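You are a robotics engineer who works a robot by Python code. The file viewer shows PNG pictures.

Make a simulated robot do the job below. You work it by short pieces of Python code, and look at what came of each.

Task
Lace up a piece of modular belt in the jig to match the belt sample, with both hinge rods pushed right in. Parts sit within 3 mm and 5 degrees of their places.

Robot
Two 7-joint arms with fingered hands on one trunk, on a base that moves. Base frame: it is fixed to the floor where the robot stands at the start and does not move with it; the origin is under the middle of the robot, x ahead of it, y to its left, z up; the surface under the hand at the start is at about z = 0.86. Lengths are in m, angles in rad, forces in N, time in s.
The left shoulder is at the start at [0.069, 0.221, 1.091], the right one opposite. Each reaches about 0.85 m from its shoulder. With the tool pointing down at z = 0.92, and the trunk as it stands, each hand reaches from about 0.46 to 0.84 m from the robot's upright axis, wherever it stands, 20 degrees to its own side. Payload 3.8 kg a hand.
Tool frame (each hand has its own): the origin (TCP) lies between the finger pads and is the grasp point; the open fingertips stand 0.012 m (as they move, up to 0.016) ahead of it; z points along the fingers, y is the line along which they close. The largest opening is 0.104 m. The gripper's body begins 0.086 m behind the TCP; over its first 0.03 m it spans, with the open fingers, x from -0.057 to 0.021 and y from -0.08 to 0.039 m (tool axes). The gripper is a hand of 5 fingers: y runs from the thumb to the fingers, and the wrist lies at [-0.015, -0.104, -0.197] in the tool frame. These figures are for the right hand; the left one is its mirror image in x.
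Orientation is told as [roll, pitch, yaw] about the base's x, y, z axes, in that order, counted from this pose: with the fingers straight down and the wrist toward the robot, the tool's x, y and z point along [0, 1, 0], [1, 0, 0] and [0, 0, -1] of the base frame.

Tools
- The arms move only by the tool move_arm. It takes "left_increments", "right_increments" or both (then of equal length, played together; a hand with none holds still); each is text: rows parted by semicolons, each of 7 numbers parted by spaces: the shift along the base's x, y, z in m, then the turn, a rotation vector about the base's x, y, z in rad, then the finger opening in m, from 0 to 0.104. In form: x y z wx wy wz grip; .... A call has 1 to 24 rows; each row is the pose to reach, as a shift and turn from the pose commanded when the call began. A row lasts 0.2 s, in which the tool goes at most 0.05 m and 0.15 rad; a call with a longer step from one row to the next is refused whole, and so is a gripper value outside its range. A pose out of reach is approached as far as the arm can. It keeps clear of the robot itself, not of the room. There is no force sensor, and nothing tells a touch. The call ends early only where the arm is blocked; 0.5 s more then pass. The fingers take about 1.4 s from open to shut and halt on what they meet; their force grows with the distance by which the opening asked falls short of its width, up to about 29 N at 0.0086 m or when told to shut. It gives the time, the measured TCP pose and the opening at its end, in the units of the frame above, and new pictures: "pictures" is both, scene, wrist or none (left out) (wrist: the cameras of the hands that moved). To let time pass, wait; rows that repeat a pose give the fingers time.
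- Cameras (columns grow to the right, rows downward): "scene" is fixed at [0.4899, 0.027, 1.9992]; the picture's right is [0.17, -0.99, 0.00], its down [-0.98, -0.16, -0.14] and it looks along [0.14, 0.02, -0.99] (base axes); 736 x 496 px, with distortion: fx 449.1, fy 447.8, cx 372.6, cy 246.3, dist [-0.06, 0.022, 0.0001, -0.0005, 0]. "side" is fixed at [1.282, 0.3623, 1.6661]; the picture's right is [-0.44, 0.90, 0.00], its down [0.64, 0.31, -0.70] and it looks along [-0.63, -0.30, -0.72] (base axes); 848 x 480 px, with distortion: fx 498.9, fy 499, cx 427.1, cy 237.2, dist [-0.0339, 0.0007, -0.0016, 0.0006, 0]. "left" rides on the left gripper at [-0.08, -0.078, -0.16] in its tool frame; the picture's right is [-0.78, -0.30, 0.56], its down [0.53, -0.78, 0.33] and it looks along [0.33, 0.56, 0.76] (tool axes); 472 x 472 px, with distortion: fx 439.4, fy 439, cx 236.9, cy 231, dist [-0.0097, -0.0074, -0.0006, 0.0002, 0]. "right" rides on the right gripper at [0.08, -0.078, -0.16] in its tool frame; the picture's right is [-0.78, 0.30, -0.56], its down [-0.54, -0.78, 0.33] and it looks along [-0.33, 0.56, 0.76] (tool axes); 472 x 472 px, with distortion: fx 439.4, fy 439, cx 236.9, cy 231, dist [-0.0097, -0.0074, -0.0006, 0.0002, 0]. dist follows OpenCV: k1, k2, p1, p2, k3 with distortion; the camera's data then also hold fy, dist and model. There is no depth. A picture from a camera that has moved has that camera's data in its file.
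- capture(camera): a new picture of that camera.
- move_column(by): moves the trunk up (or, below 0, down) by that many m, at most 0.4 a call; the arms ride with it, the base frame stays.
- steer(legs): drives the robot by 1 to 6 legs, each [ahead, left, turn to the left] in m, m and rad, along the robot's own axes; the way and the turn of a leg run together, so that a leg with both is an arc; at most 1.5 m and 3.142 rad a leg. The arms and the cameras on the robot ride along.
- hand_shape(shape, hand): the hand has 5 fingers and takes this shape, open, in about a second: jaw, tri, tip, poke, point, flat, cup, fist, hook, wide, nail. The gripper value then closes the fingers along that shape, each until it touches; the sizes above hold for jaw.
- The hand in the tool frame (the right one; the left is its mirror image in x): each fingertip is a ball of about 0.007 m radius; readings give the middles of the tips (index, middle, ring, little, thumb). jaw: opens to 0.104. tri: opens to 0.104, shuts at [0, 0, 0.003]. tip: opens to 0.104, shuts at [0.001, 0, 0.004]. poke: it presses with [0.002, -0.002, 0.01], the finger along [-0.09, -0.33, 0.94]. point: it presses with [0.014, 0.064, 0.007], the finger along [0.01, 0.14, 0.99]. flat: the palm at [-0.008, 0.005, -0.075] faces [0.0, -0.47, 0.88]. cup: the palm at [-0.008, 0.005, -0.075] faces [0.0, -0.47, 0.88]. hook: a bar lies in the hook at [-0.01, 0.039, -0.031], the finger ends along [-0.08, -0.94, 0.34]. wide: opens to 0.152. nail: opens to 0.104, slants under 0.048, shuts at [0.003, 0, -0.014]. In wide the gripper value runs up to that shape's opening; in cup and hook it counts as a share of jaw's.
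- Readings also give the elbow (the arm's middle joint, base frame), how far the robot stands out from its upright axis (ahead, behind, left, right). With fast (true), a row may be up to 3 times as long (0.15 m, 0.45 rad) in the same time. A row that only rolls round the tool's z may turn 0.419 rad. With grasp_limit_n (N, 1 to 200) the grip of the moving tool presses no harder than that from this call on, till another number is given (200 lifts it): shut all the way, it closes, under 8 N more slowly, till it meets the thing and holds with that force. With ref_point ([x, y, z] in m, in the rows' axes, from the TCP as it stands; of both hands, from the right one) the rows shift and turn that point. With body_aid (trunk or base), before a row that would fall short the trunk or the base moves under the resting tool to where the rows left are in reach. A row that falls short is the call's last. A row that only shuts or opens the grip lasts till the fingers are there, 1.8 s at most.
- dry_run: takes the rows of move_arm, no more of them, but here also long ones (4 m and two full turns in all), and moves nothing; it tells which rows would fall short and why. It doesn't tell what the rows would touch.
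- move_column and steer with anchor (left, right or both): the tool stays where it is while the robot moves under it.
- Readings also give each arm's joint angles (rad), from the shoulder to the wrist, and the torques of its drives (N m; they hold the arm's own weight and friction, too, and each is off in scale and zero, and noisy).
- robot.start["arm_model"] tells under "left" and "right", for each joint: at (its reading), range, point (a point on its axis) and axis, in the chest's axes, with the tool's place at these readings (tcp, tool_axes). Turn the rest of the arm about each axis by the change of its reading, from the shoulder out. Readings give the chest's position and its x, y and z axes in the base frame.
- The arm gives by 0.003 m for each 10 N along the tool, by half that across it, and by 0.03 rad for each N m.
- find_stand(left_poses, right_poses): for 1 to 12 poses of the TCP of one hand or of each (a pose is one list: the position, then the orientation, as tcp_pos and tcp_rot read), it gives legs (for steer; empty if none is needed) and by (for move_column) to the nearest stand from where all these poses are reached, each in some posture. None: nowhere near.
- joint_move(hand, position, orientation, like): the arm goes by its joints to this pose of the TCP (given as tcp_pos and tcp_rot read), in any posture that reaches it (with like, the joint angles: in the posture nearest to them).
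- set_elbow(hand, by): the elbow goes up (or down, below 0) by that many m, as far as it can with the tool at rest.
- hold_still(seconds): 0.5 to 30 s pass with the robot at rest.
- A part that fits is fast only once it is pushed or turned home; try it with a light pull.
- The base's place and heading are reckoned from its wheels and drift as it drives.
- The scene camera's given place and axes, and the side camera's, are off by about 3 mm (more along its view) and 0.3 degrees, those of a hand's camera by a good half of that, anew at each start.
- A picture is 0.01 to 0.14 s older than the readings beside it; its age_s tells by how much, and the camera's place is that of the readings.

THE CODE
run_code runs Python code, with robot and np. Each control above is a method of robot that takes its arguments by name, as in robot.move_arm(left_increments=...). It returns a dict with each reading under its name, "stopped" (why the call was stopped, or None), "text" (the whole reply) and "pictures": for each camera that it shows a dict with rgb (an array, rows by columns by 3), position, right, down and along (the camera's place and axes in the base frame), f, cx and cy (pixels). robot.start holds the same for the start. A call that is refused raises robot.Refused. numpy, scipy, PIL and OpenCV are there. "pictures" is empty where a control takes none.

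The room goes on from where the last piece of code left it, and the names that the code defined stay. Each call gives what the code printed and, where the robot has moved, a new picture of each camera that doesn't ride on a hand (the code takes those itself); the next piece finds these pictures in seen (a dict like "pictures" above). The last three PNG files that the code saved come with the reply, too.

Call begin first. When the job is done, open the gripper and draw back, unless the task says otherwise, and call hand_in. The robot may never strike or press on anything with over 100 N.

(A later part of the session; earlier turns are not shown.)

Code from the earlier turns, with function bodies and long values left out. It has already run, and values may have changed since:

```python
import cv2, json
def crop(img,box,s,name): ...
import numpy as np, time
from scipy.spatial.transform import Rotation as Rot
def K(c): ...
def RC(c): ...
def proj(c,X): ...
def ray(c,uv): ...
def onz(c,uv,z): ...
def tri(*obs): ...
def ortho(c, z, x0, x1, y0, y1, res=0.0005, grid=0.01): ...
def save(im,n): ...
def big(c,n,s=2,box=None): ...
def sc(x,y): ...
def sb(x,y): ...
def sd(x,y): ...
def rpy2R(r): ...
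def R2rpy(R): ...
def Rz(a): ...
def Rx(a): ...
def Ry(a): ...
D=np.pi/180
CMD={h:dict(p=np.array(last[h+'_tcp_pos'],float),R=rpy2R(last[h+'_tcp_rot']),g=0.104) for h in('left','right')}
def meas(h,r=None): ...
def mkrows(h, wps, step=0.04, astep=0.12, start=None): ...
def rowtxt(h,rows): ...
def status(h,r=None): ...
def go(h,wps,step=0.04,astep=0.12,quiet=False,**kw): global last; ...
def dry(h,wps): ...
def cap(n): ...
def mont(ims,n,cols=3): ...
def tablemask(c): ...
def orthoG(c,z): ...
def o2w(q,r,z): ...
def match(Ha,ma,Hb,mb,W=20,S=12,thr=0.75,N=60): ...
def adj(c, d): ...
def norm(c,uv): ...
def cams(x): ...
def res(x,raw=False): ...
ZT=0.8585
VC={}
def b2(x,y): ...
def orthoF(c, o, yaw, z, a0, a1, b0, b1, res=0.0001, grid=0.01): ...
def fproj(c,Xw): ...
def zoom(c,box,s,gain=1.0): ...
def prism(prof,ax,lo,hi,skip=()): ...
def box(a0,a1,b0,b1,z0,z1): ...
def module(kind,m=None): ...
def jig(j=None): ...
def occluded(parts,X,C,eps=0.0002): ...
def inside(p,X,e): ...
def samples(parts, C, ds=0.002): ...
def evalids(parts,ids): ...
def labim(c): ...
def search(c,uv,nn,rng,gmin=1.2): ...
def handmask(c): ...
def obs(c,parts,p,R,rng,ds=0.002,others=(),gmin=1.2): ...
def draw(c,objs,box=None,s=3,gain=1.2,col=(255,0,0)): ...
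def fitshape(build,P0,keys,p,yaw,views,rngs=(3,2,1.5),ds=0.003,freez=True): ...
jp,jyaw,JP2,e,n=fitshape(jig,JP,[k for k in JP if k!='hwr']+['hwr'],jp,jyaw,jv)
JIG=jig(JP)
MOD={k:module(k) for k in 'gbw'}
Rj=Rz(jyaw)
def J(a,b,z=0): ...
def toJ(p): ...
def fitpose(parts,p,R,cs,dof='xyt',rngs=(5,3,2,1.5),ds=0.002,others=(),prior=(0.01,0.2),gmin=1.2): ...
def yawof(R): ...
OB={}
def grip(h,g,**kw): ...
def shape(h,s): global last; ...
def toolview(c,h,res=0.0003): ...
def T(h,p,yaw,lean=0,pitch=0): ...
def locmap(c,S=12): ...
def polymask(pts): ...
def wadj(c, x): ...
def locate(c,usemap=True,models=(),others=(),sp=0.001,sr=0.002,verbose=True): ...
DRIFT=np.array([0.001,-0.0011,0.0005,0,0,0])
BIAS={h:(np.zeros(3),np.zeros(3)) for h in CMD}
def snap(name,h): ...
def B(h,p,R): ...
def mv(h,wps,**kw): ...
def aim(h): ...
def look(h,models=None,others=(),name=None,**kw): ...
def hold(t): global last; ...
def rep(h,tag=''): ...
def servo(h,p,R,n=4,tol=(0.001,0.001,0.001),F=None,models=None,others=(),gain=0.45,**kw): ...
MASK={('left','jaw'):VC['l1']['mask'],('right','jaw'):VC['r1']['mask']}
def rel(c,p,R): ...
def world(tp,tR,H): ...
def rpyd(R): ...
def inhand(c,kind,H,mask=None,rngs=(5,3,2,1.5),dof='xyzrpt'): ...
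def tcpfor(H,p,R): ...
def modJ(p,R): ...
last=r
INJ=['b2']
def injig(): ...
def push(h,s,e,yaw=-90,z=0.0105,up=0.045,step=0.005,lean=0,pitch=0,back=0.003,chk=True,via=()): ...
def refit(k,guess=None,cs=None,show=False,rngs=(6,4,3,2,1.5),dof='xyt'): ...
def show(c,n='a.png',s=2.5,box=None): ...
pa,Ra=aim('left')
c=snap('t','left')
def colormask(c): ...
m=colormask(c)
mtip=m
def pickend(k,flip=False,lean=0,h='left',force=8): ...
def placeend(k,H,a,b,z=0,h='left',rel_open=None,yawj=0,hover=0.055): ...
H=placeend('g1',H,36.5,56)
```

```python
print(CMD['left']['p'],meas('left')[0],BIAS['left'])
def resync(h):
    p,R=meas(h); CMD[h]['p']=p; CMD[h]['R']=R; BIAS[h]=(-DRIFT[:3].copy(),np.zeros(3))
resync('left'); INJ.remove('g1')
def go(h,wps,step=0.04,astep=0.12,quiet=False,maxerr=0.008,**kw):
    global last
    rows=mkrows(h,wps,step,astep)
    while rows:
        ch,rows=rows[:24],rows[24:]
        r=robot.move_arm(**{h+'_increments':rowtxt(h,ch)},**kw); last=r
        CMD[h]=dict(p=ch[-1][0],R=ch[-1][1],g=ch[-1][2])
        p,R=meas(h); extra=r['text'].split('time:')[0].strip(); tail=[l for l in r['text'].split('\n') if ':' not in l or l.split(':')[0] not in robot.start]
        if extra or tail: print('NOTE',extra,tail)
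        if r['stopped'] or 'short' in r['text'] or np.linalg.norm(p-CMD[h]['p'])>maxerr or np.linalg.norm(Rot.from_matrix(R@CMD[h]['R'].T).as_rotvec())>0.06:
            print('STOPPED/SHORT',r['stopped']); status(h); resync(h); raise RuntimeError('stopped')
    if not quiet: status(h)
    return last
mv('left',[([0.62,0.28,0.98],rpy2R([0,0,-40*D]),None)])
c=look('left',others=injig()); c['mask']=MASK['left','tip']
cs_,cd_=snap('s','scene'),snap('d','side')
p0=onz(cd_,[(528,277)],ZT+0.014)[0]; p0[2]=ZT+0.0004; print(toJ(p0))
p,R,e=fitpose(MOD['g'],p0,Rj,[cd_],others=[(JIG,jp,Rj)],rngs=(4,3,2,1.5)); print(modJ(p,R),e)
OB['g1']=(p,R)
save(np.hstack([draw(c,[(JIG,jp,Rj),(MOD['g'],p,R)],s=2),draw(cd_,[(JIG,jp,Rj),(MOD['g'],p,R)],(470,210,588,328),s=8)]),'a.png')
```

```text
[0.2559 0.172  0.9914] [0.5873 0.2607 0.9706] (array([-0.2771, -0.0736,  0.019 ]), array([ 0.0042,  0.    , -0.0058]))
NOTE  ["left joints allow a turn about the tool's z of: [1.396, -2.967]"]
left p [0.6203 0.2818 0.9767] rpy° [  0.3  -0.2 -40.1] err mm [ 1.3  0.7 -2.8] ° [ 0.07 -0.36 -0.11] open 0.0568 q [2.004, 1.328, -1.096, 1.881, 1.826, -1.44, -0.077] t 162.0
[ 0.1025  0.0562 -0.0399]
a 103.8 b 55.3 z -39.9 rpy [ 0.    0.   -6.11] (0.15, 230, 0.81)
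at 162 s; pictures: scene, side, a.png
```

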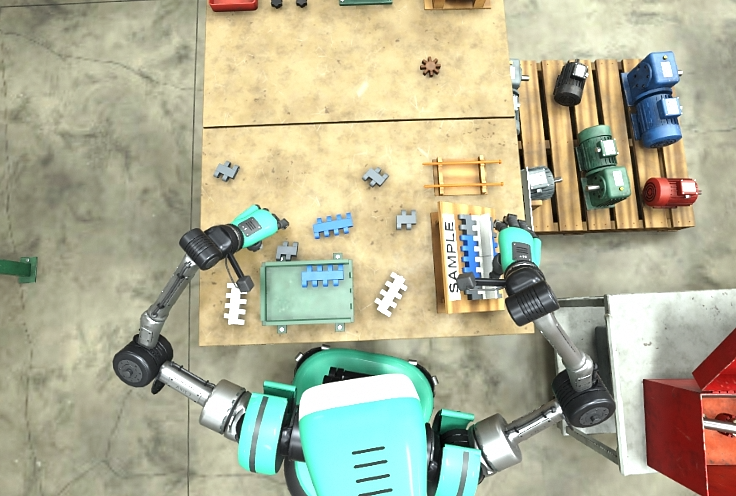

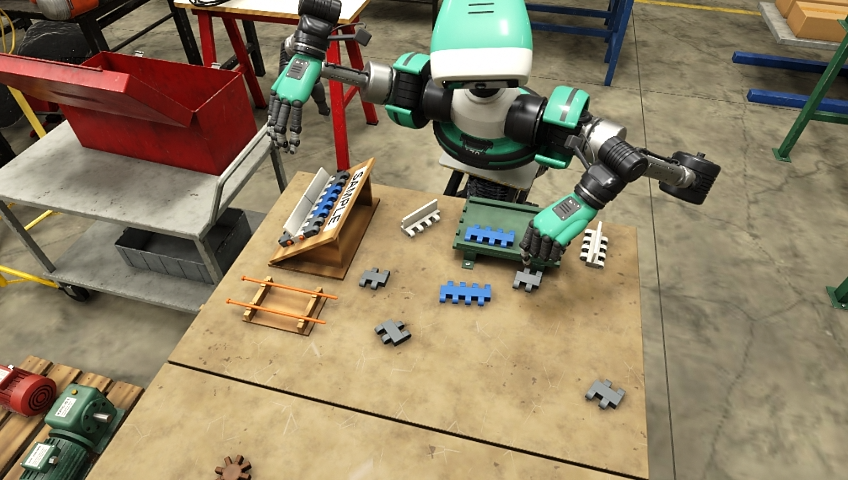

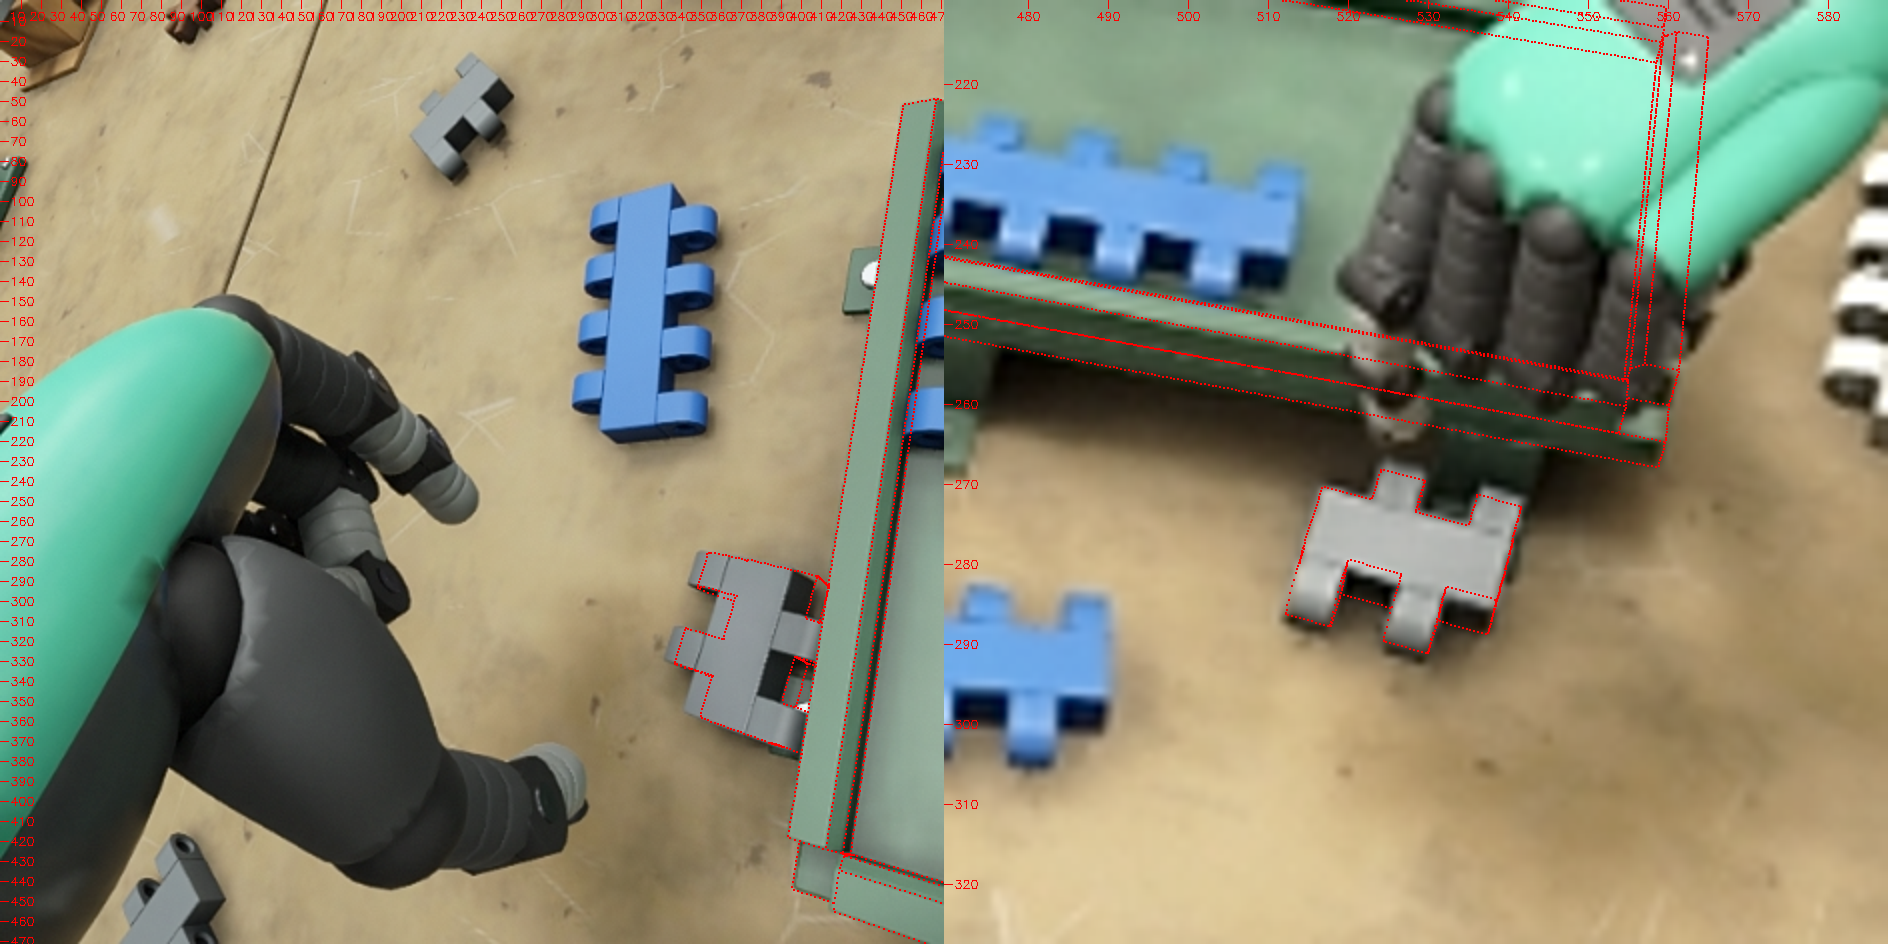

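```python
def go(h,wps,step=0.04,astep=0.12,quiet=False,maxerr=0.008,**kw):
    global last
    rows=mkrows(h,wps,step,astep)
    while rows:
        ch,rows=rows[:24],rows[24:]
        r=robot.move_arm(**{h+'_increments':rowtxt(h,ch)},**kw); last=r
        CMD[h]=dict(p=ch[-1][0],R=ch[-1][1],g=ch[-1][2])
        p,R=meas(h); tail=[l for l in r['text'].split('\n') if l.split(':')[0] not in robot.start and 'allow a turn' not in l]
        if tail: print('NOTE',tail)
        if r['stopped'] or 'short' in r['text'] or np.linalg.norm(p-CMD[h]['p'])>maxerr or np.linalg.norm(Rot.from_matrix(R@CMD[h]['R'].T).as_rotvec())>0.06:
            print('STOPPED/SHORT',r['stopped']); status(h); resync(h); raise RuntimeError('stopped')
    if not quiet: status(h)
    return last
p,R,e=fitpose(MOD['g'],p+[0.002,0,0.003],R,[c,cd_,cs_],others=[(JIG,jp,Rj)],dof='xyzrpt',rngs=(6,4,3,2,1.5),ds=0.001); print(modJ(p,R),e)
save(np.hstack([draw(c,[(JIG,jp,Rj),(MOD['g'],p,R)],(310,260,430,380),s=7),draw(cd_,[(JIG,jp,Rj),(MOD['g'],p,R)],(495,245,565,315),s=12)]),'a.png')
OB['g1']=(p,R)
```

```text
a 106.2 b 55.2 z -36.1 rpy [-0.5  11.47 -6.43] (0.2, 1123, 0.87)
at 162 s; pictures: a.png
```

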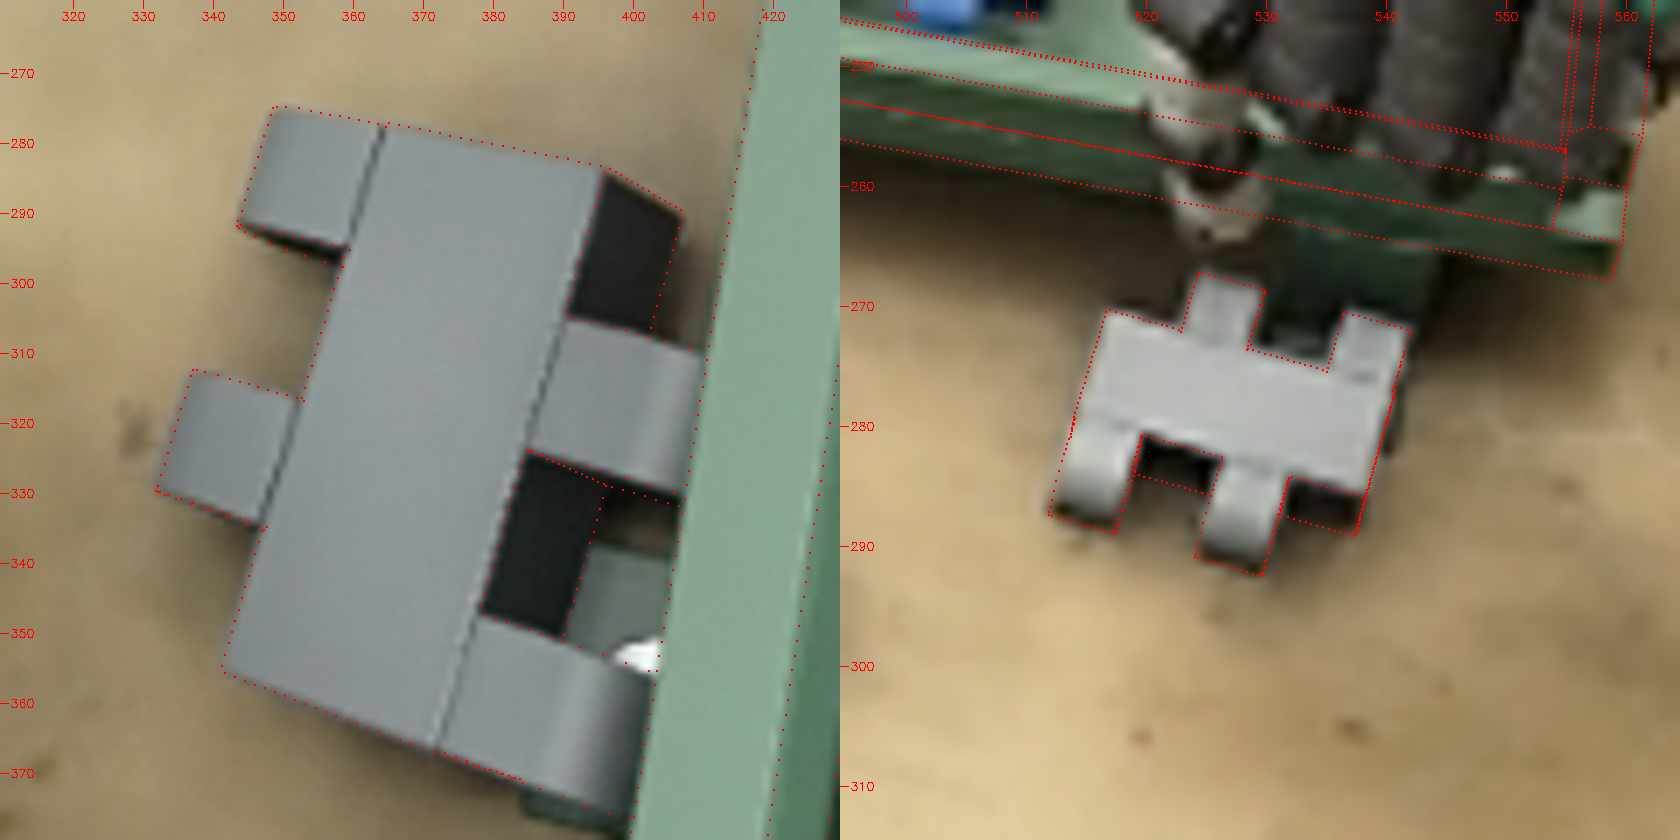

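```python
def pickend(k,flip=False,lean=0,h='left',force=8,away=(-0.02,0,0),zb=0.0093):
    p,R=OB[k]; kind=k[0]; M=MASK[h,'tip' if kind=='g' else 'jaw']
    yw=yawof(R)+(np.pi/2 if flip else -np.pi/2)
    Rg=rpy2R([lean*D,-0.7*D,yw])
    pg=p+R@np.array([0,0,zb])-Rg@np.array([0,0,0.0035])
    if kind=='b': pg+=Rg@np.array([-0.001,0,0])
    grip(h,0.066 if kind=='g' else 0.119)
    up=pg+[0,0,0.085]+np.array(away)
    t=dry(h,[(up,Rg,None),(pg+[0,0,0.02],Rg,None),(pg,Rg,None),(up,Rg,None)]); assert t.startswith('every'),t
    mv(h,[(up,Rg,None)],quiet=True)
    c=servo(h,pg+[0,0,0.02],Rg,n=2,step=0.02,tol=(0.0015,0.002,0.0015),F=Rz(yw+np.pi/2),others=injig())
    c=servo(h,pg,Rg,step=0.006,n=3,tol=(0.0015,0.0025,0.001),F=Rz(yw+np.pi/2),others=injig())
    w=0.0502 if kind=='g' else 0.101
    r=go(h,[(None,None,w+0.007),(None,None,w-0.015),(None,None,w-0.015)],grasp_limit_n=force); print('elbow',r[h+'_elbow'])
    assert abs(r[h+'_opening']-w)<0.008
    c=look(h,others=injig()); c['mask']=M
    p,R,e=fitpose(MOD[kind],*OB[k],[c],dof='xyt',others=[(JIG,jp,Rj)]); print('moved mm',np.round((p-OB[k][0])*1000,1),round((yawof(R)-yawof(OB[k][1]))/D,1),e)
    if flip: R=R@Rz(np.pi)
    H=rel(c,p,R)
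    mv(h,[(pg+[0,0,0.015]+0.3*np.array(away),None,None,0.005),(up,None,None,0.025)],quiet=True)
    c=look(h,others=injig()); H=inhand(c,kind,H,M)
    save(draw(c,[(MOD[kind],)+world(c['tp'],c['tR'],H)],(120,170,400,450),s=3),'a.png')
    return H
def placeend(k,H,a,b,z=0,h='left',rel_open=None,yawj=0,hover=0.055,release=True):
    kind=k[0]; M=MASK[h,'tip' if kind=='g' else 'jaw']
    tgt=J(a*1e-3,b*1e-3,z*1e-3); Rt=Rj@Rz(yawj*D)
    tp,tR=tcpfor(H,tgt,Rt)
    pa,Ra=aim(h); zc=tp[2]+hover
    d=tp-pa; d[2]=0; mid=pa+d*min(0.3,0.05/np.linalg.norm(d)) if np.linalg.norm(pa[:2])>0.8 else pa.copy(); mid[2]=max(pa[2],zc)
    path=[(mid,None,None),(tp+[0,0,hover],tR,None)]
    t=dry(h,path+[(tp,tR,None)]); assert t.startswith('every'),t
    mv(h,path,quiet=True)
    def chk(H,dz):
        c=look(h,others=injig()+[(MOD[kind],)+world(*aim(h),H)]); H=inhand(c,kind,H,M); w=world(c['tp'],c['tR'],H); print('  ',modJ(*w),'elbow',last[h+'_elbow'])
        assert np.abs(w[0]-tgt-[0,0,dz]).max()<0.006,'off target'
        return c,H,w
    c,H,w=chk(H,hover)
    tp,tR=tcpfor(H,tgt,Rt)
    for i in range(3):
        mv(h,[(tp+[0,0,0.018],tR,None,0.015)],quiet=True); c,H,w=chk(H,0.018); tp,tR=tcpfor(H,tgt,Rt)
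        e=w[0]-tgt-[0,0,0.018]
        if np.abs(e).max()<0.0013: break
        BIAS[h]=(BIAS[h][0]-0.45*(c['tp']-aim(h)[0]),BIAS[h][1])
    mv(h,[(tp+[0,0,-0.0004],tR,None,0.004)],quiet=True); c,H,w=chk(H,0)
    big(c,'b.png')
    if toJ(w[0])[2]>z*1e-3+0.002 or np.abs(w[0]-tgt).max()>0.003: print('NOT DOWN'); return H
    if release: letgo(k,w,h,rel_open)
    return H
def letgo(k,w,h='left',rel_open=None):
    kind=k[0]; M=MASK[h,'tip' if kind=='g' else 'jaw']
    go(h,[(None,None,rel_open or (0.057 if kind=='g' else 0.111))],quiet=True)
    pa,Ra=aim(h); mv(h,[(pa+[0,0,0.018],None,None,0.006),(pa+[0,0,0.06],None,None)],quiet=True)
    OB[k]=(J(*toJ(w[0])[:2],0),Rz(yawof(w[1]))); INJ.append(k)
    c=look(h,others=injig()); c['mask']=M
    refit(k,cs=[c]); show(c)
H=pickend('g1',lean=0,away=Rj@[0.015,0,0])
```

```text
servo left err mm [ 1.92  0.22 -3.03] ° [-0.39 -0.45 -0.06] corr [ 0.6 -0.5 -0.1]
 servo left err mm [ 0.9   0.83 -3.48] ° [-0.04  0.28  0.32] corr [0.4 0.5 0.4]
 servo left err mm [-0.44 -0.81  0.1 ] ° [0.24 0.06 0.05] corr [ 0.6 -0.2 -1. ]
left p [0.6019 0.2606 0.876 ] rpy° [ -0.1  -0.6 -84.6] err mm [ 0.2 -0.  -1.7] ° [-0.07  0.03  0.17] open 0.0455 q [1.737, 1.278, -1.11, 1.791, 2.114, -1.468, -0.923] t 169.3
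elbow [0.3147, 0.4929, 0.9793]
moved mm [ 0.5 -1.3  0. ] 0.1 (0.35, 88, 0.69)
inhand [-1.03 -1.13 12.79] world rpy [ 0.17 11.08  5.53] (0.25, 221, 0.78)
at 171 s; pictures: scene, side, a.png
```

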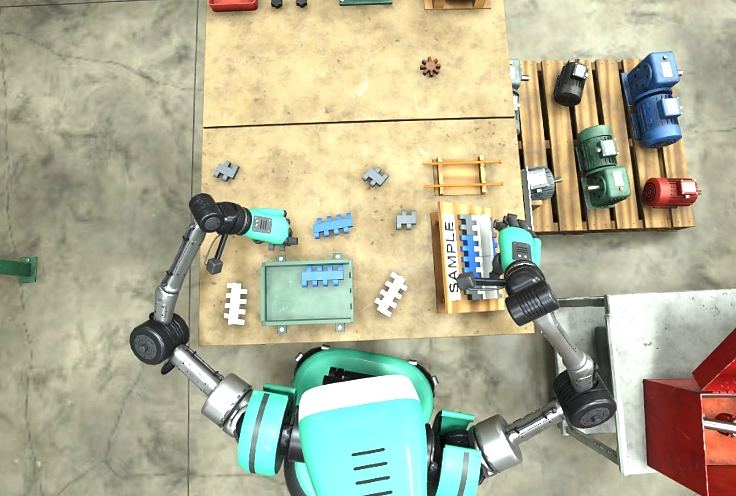

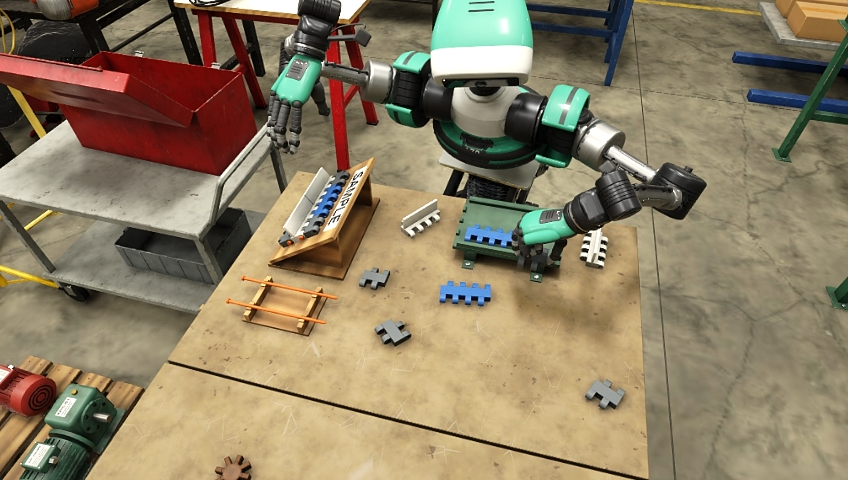

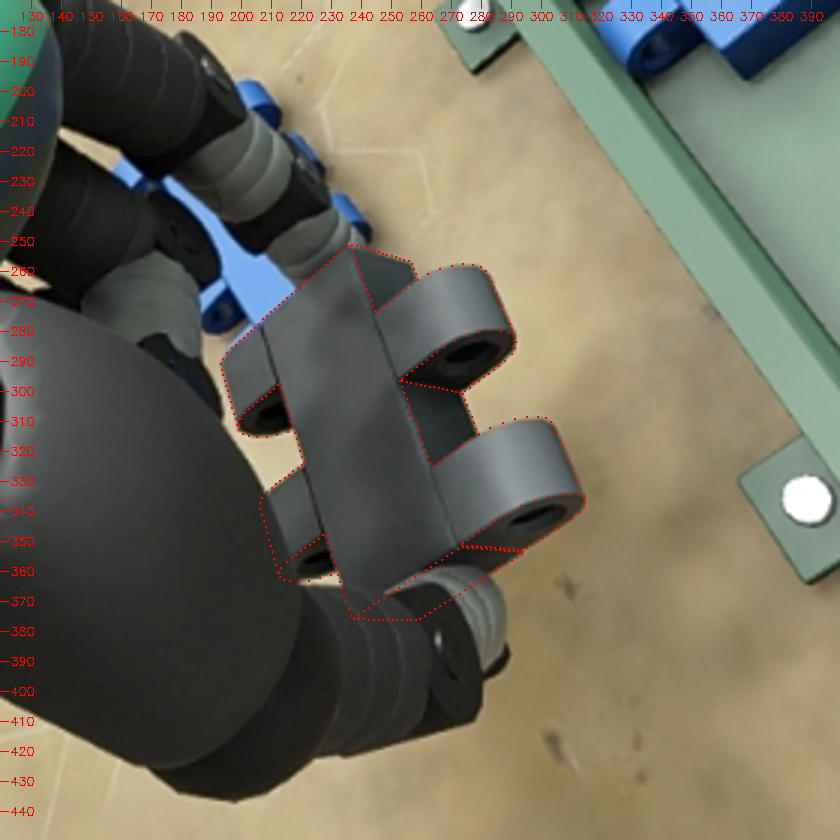

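```python
H=placeend('g1',H,36.5,55.5)
```

```text
inhand [-0.95  0.21 13.66] world rpy [ 0.11  0.01 11.95] (0.23, 208, 0.75)
   a 36.6 b 53.4 z 55.4 rpy [0.11 0.01 0.15] elbow [0.2524, 0.5126, 1.0054]
inhand [-1.33 -0.78 11.52] world rpy [ 0.17  0.01 11.72] (0.18, 183, 0.81)
   a 35.6 b 56.5 z 18.6 rpy [ 0.17  0.01 -0.09] elbow [0.2302, 0.5146, 1.0025]
inhand [ 0.51  0.44 11.77] world rpy [ 0.6  -0.2  11.77] (0.19, 143, 0.83)
   a 36.4 b 54.2 z 1.4 rpy [ 0.6  -0.2  -0.03] elbow [0.226, 0.516, 1.0028]
g1 a 37.2 b 54.1 z 0.0 rpy [ 0.    0.   -0.11] (0.21, 236, 0.81)
at 178 s; pictures: scene, side, b.png, a.png
```

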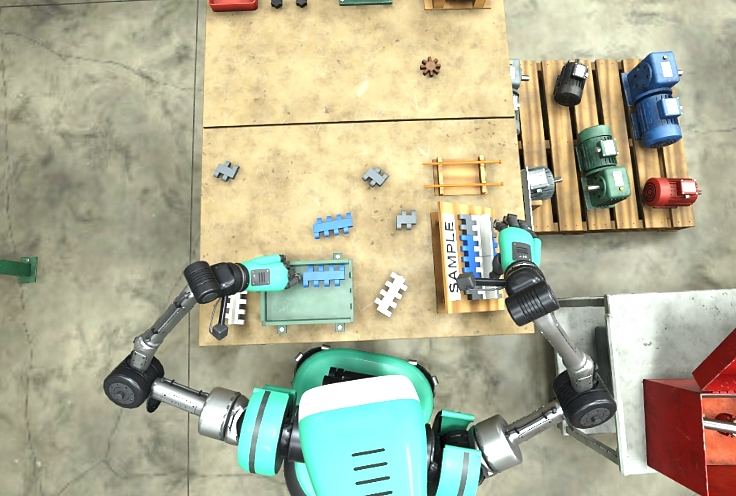

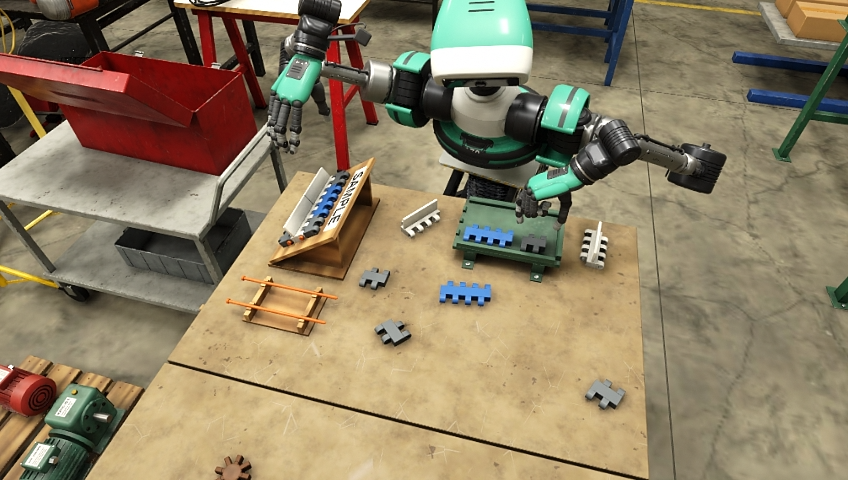

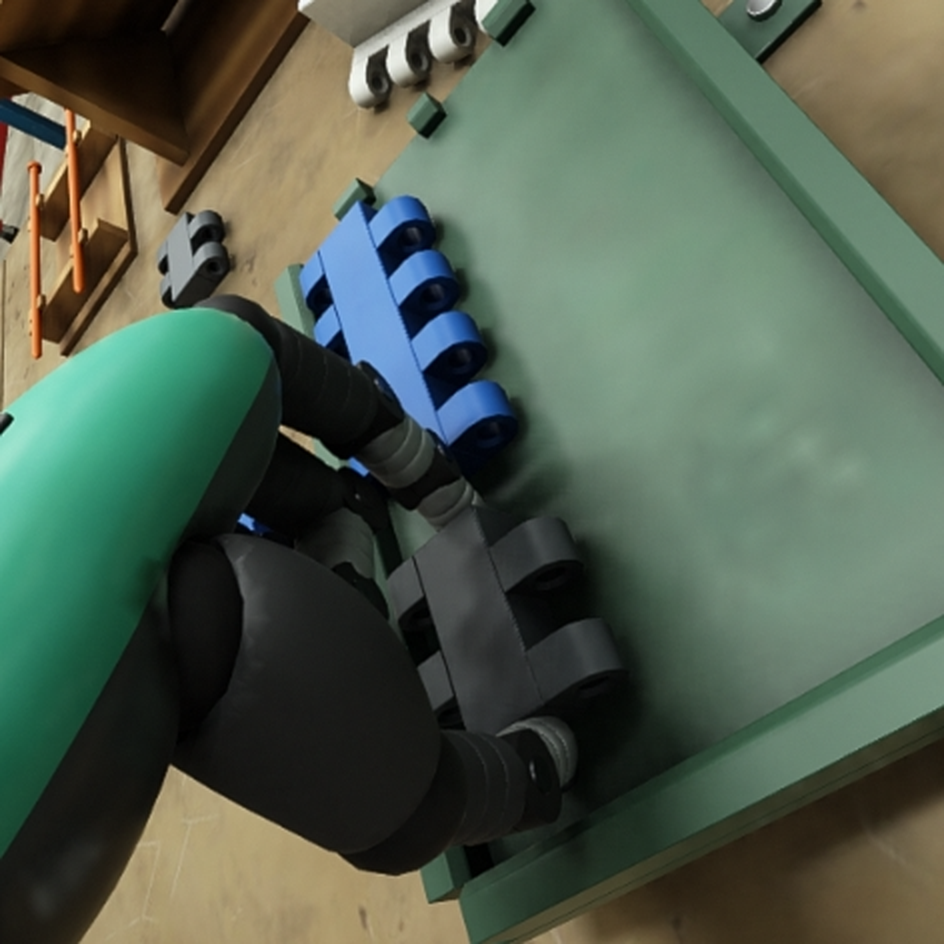

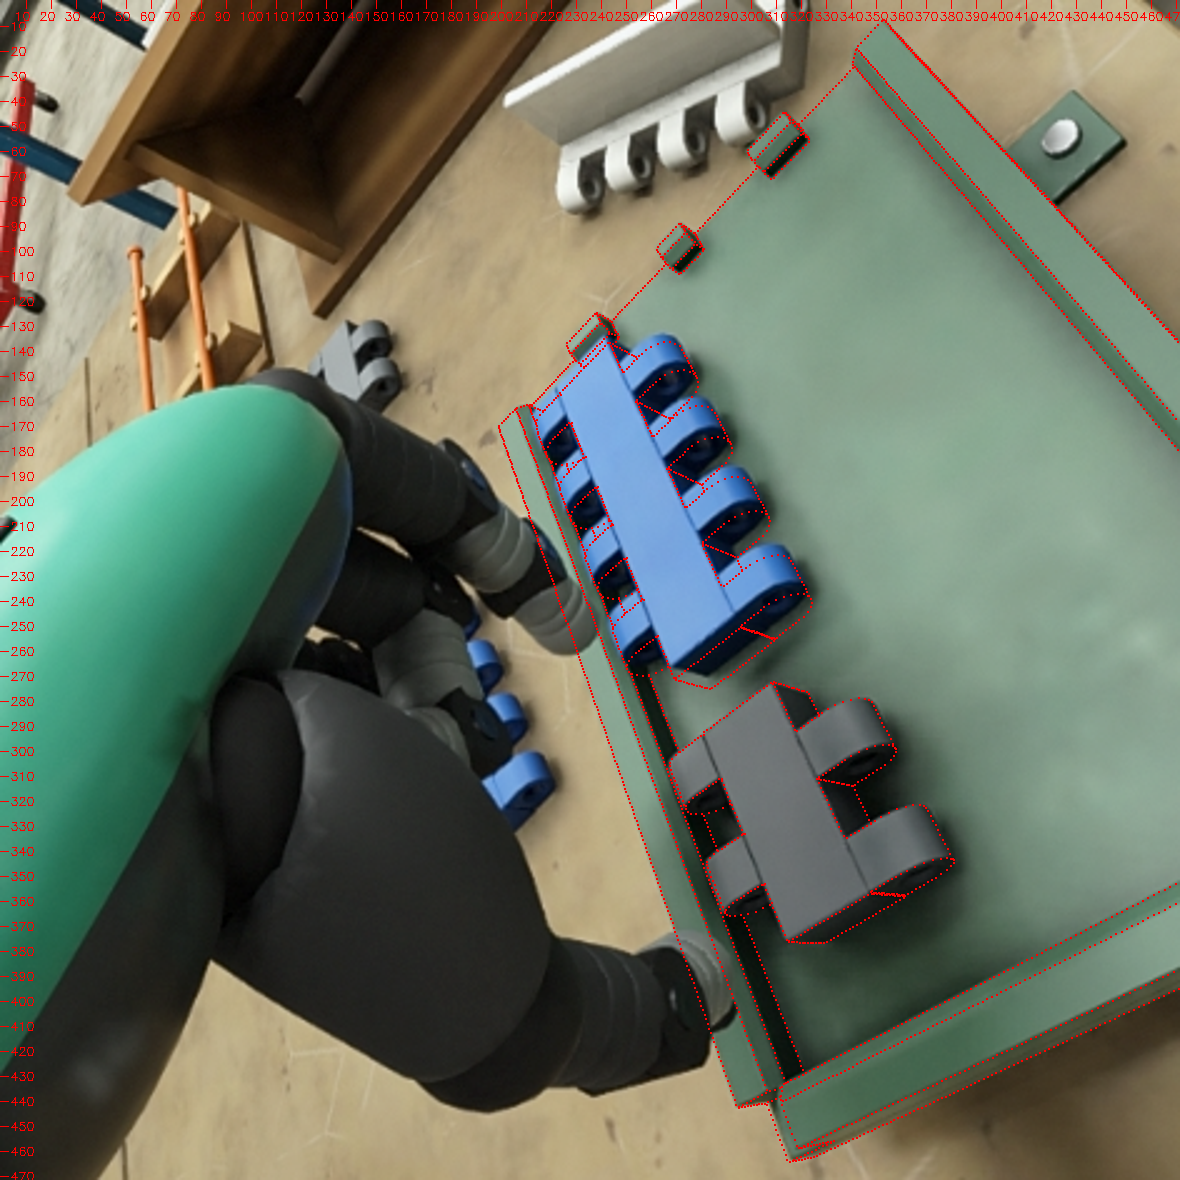

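```python
refit('b2',cs=[VC['left']])
mv('left',[([0.70,0.36,0.98],rpy2R([0,0,0]),None)],quiet=True)
H=pickend('g2',flip=True,lean=-5,away=(-0.02,-0.01,0))
```

```text
b2 a 38.6 b -41.0 z 0.0 rpy [0.   0.   0.15] (0.2, 446, 0.76)
 servo left err mm [ 0.14 -1.17 -0.8 ] ° [-0.56 -0.29 -0.11] corr [1.  0.5 0.3]
 servo left err mm [-0.47 -0.35  0.9 ] ° [-0.56 -0.29 -0.07] corr [-0.   0.8  0.1]
left p [0.7843 0.4605 0.8723] rpy° [-4.7 -1.3 75. ] err mm [ 1.9 -0.  -2. ] ° [0.43 0.05 0.03] open 0.0457 q [1.84, 0.878, -1.216, 1.201, 0.737, -1.728, 1.485] t 188.5
elbow [0.4129, 0.4278, 0.9882]
moved mm [ 0.1 -0.2  0. ] 0.1 (0.2, 156, 0.9)
inhand [ 0.4  -1.22 14.49] world rpy [ -0.01  -0.66 165.54] (0.21, 240, 0.85)
at 190 s; pictures: scene, side, a.png
```

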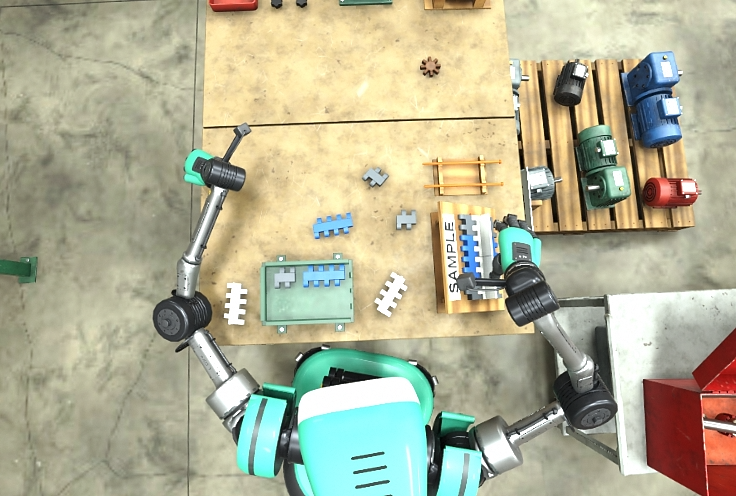

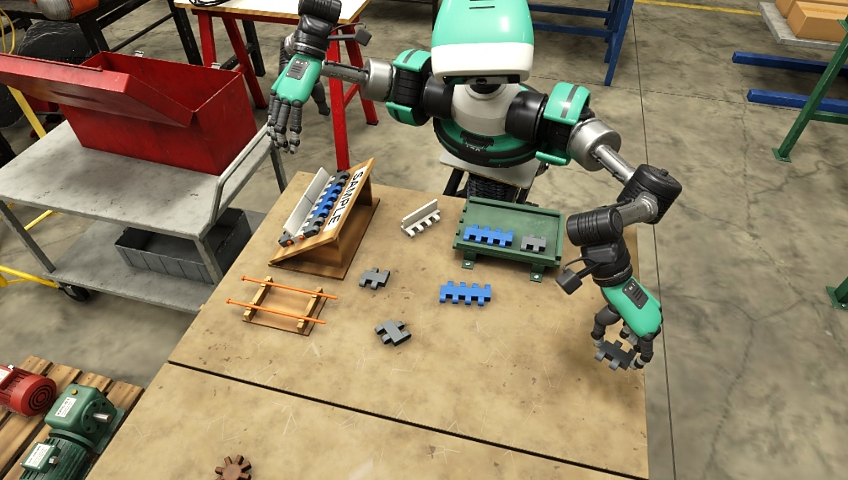

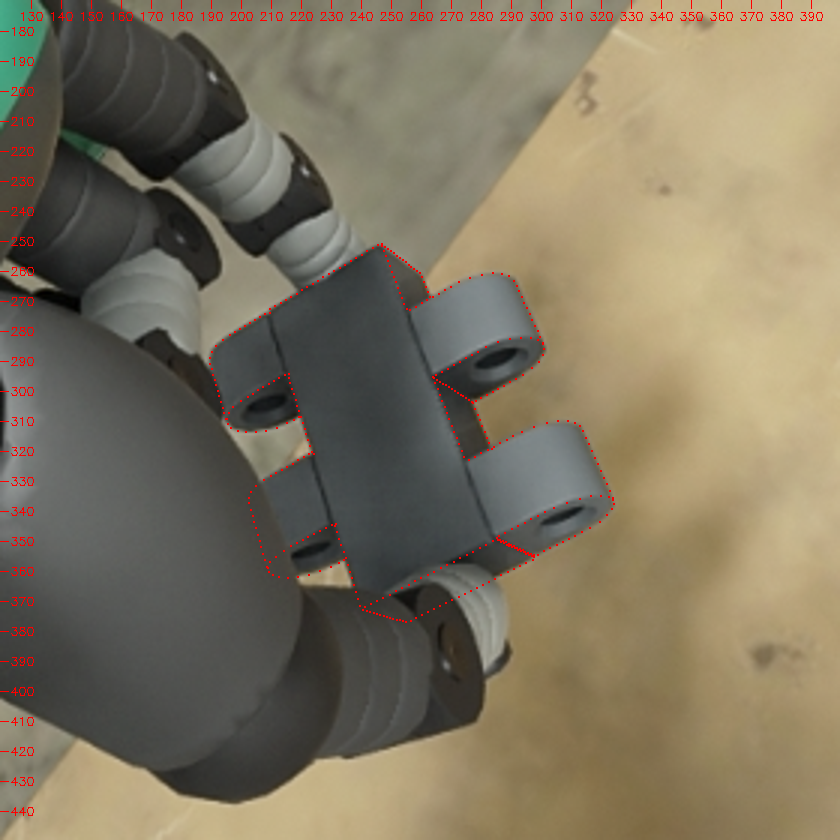

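```python
mv('left',[([0.68,0.36,0.975],rpy2R([-5*D,-0.7*D,0]),None),([0.62,0.30,0.975],rpy2R([-5*D,-0.7*D,-60*D]),None)])
H=placeend('g2',H,-36.5,53)
```

```text
left p [0.6179 0.3    0.9742] rpy° [ -4.9  -0.9 -60. ] err mm [ 0.1 -0.5 -3.2] ° [-0.29 -0.24  0.13] open 0.0448 q [1.798, 1.241, -0.909, 1.649, 2.014, -1.602, -0.489] t 195.1
inhand [-0.26 -0.52 14.46] world rpy [-0.23 -0.19 11.24] (0.21, 237, 0.84)
   a -38.7 b 53.9 z 54.5 rpy [-0.23 -0.19 -0.56] elbow [0.2377, 0.5099, 1.0095]
inhand [-1.37 -1.25 15.24] world rpy [ 0.6  -1.03 11.95] (0.24, 224, 0.81)
   a -40.5 b 53.2 z 19.0 rpy [ 0.6  -1.03  0.15] elbow [0.2165, 0.5118, 1.0117]
inhand [-0.16 -0.95 15.19] world rpy [ 0.33 -5.89 14.38] (0.28, 120, 0.73)
   a -36.9 b 52.6 z 16.2 rpy [ 0.33 -5.89  2.58] elbow [0.2201, 0.5136, 1.0082]
inhand [-0.53 -1.4  13.66] world rpy [-0.78  5.88  8.9 ] (0.25, 216, 0.81)
   a -34.3 b 52.8 z 17.3 rpy [-0.78  5.88 -2.9 ] elbow [0.2421, 0.5103, 0.9974]
inhand [ 0.93 -1.97 13.81] world rpy [ 1.27 -0.93 11.59] (0.32, 187, 0.71)
   a -34.8 b 53.4 z 1.1 rpy [ 1.27 -0.93 -0.22] elbow [0.211, 0.5131, 1.0103]
g2 a -34.7 b 52.4 z 0.0 rpy [ 0.    0.   -0.48] (0.27, 235, 0.72)
at 203 s; pictures: scene, side, b.png, a.png
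```

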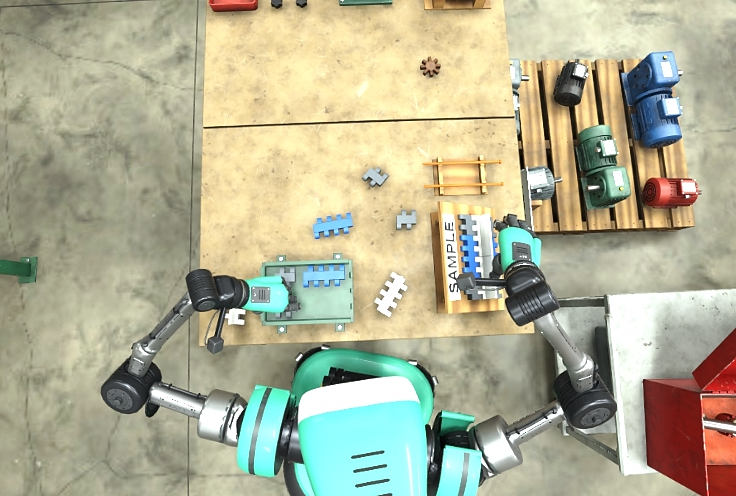

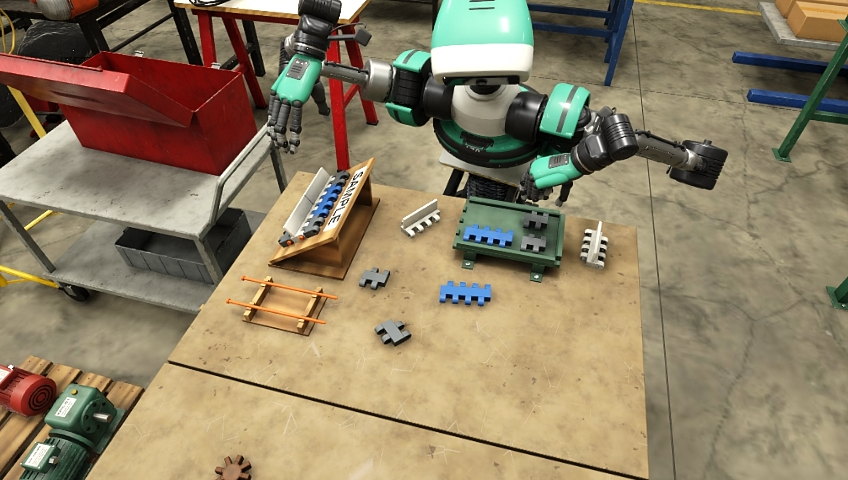

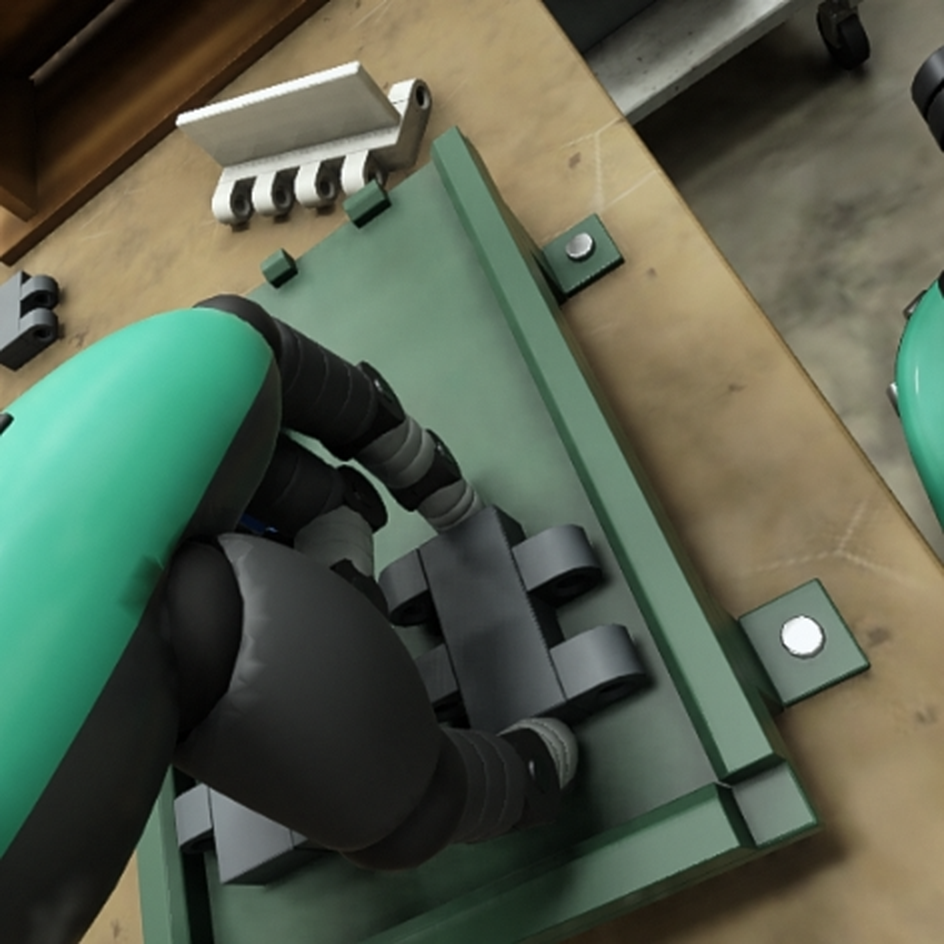

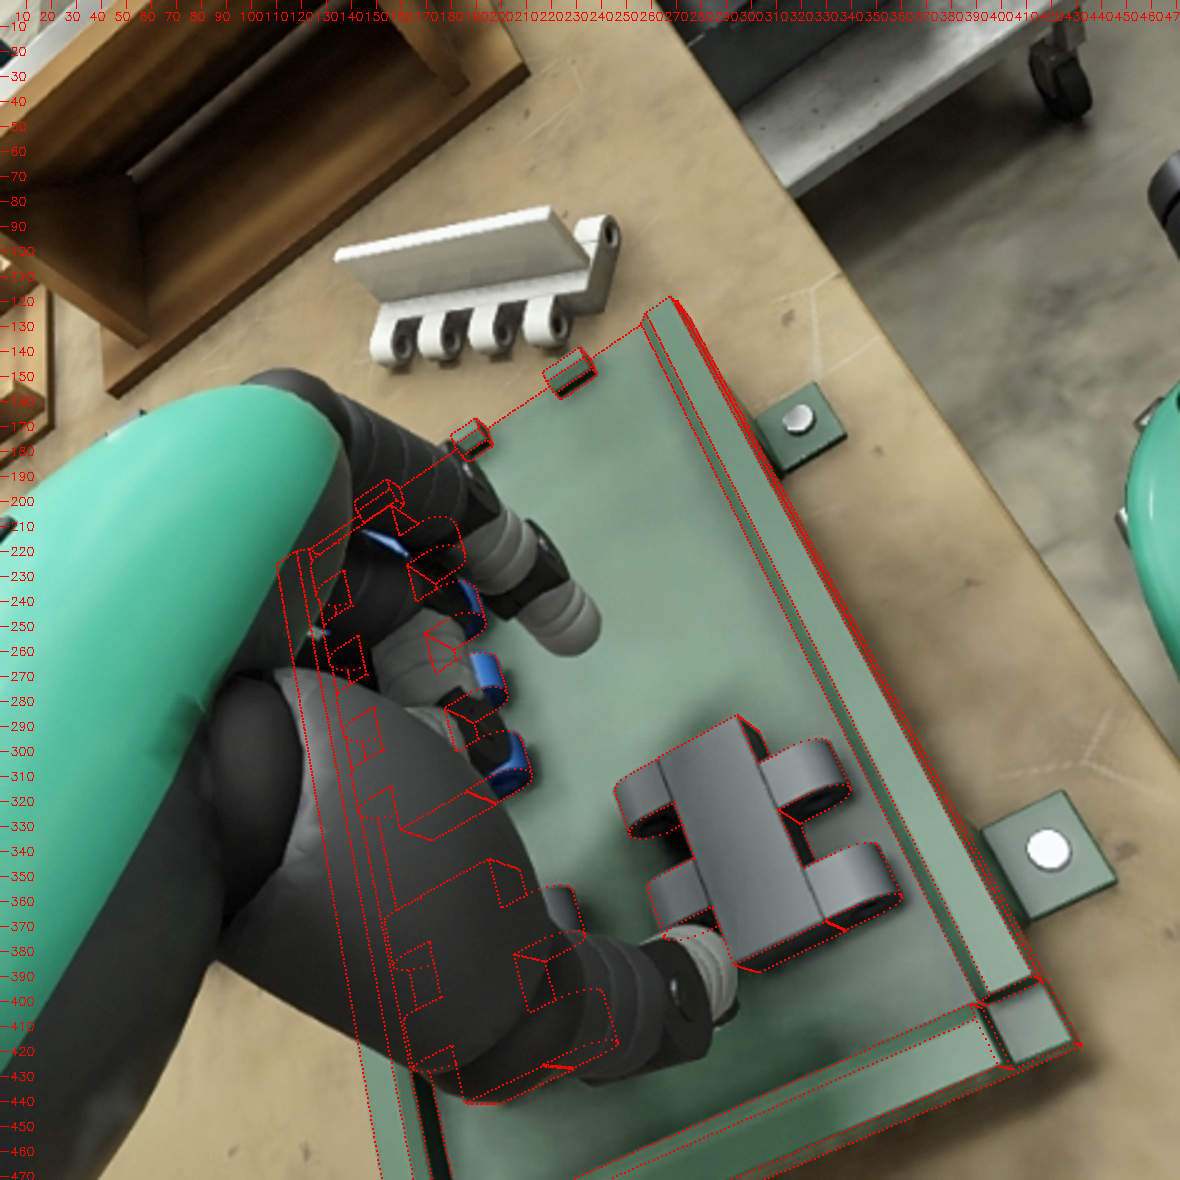

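```python
def inhand(c,kind,H,mask=None,rngs=(5,3,2,1.5),dof='xyzrpt',others=()):
    c=dict(c); c['mask']=mask; p0,R0_=world(c['tp'],c['tR'],H); best=None
    for rg,dy in((rngs,0),((2,1.5,1.5),0),((3,2,1.5),0.0012),((3,2,1.5),-0.0012)):
        p,R,e=fitpose(MOD[kind],p0+c['tR'][:,1]*dy,R0_,[c],dof=dof,rngs=rg,ds=0.0012,prior=(0.001,0.05),others=others)
        if best is None or e[1]*e[2]>best[2][1]*best[2][2]*1.02: best=(p,R,e)
    p,R,e=best; H=rel(c,p,R); print('inhand',np.round(H[0]*1000,2),e,end=' '); return H
shape('left','poke')
c=push('left',(-35,15),(-35.3,46))
c=push('left',(37.3,20.5),(37.5,46))
c=push('left',(38.5,-100.5),(38.5,-58.5),z=0.0125)
mv('left',[(J(0.03,0.03,0.09),Rj@rpy2R([0,0,-70*D]),None)],quiet=True)
c=look('left',others=injig()); cs_,cd_=snap('s','scene'),snap('d','side')
MASK['left','poke']=None
for k,g in(('g1',(37.5,77)),('g2',(-35,77)),('b2',(38.5,-1))): refit(k,g,[c,cd_])
show(c); show(cd_,'b.png',8,(440,185,580,285))
```

```text
ball at [-34.4  44.8  12.7] hover err [-0.7  1.6 -0.6] elbow [0.2015, 0.5136, 1.0133]
 ball at [35.7 44.7 11.6] hover err [1.3 1.5 2.3] elbow [0.2715, 0.5042, 0.989]
 ball at [ 38.7 -59.5  11.1] hover err [-0.8 -0.1  0.7] elbow [0.3609, 0.4694, 0.9679]
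g1 a 36.4 b 76.8 z 0.0 rpy [ 0.    0.   -0.08] (0.18, 440, 0.85)
g2 a -34.6 b 76.8 z 0.0 rpy [0.   0.   0.46] (0.25, 381, 0.81)
b2 a 38.4 b 0.9 z 0.0 rpy [ 0.    0.   -0.11] (0.16, 831, 0.91)
at 220 s; pictures: scene, side, a.png, b.png
```

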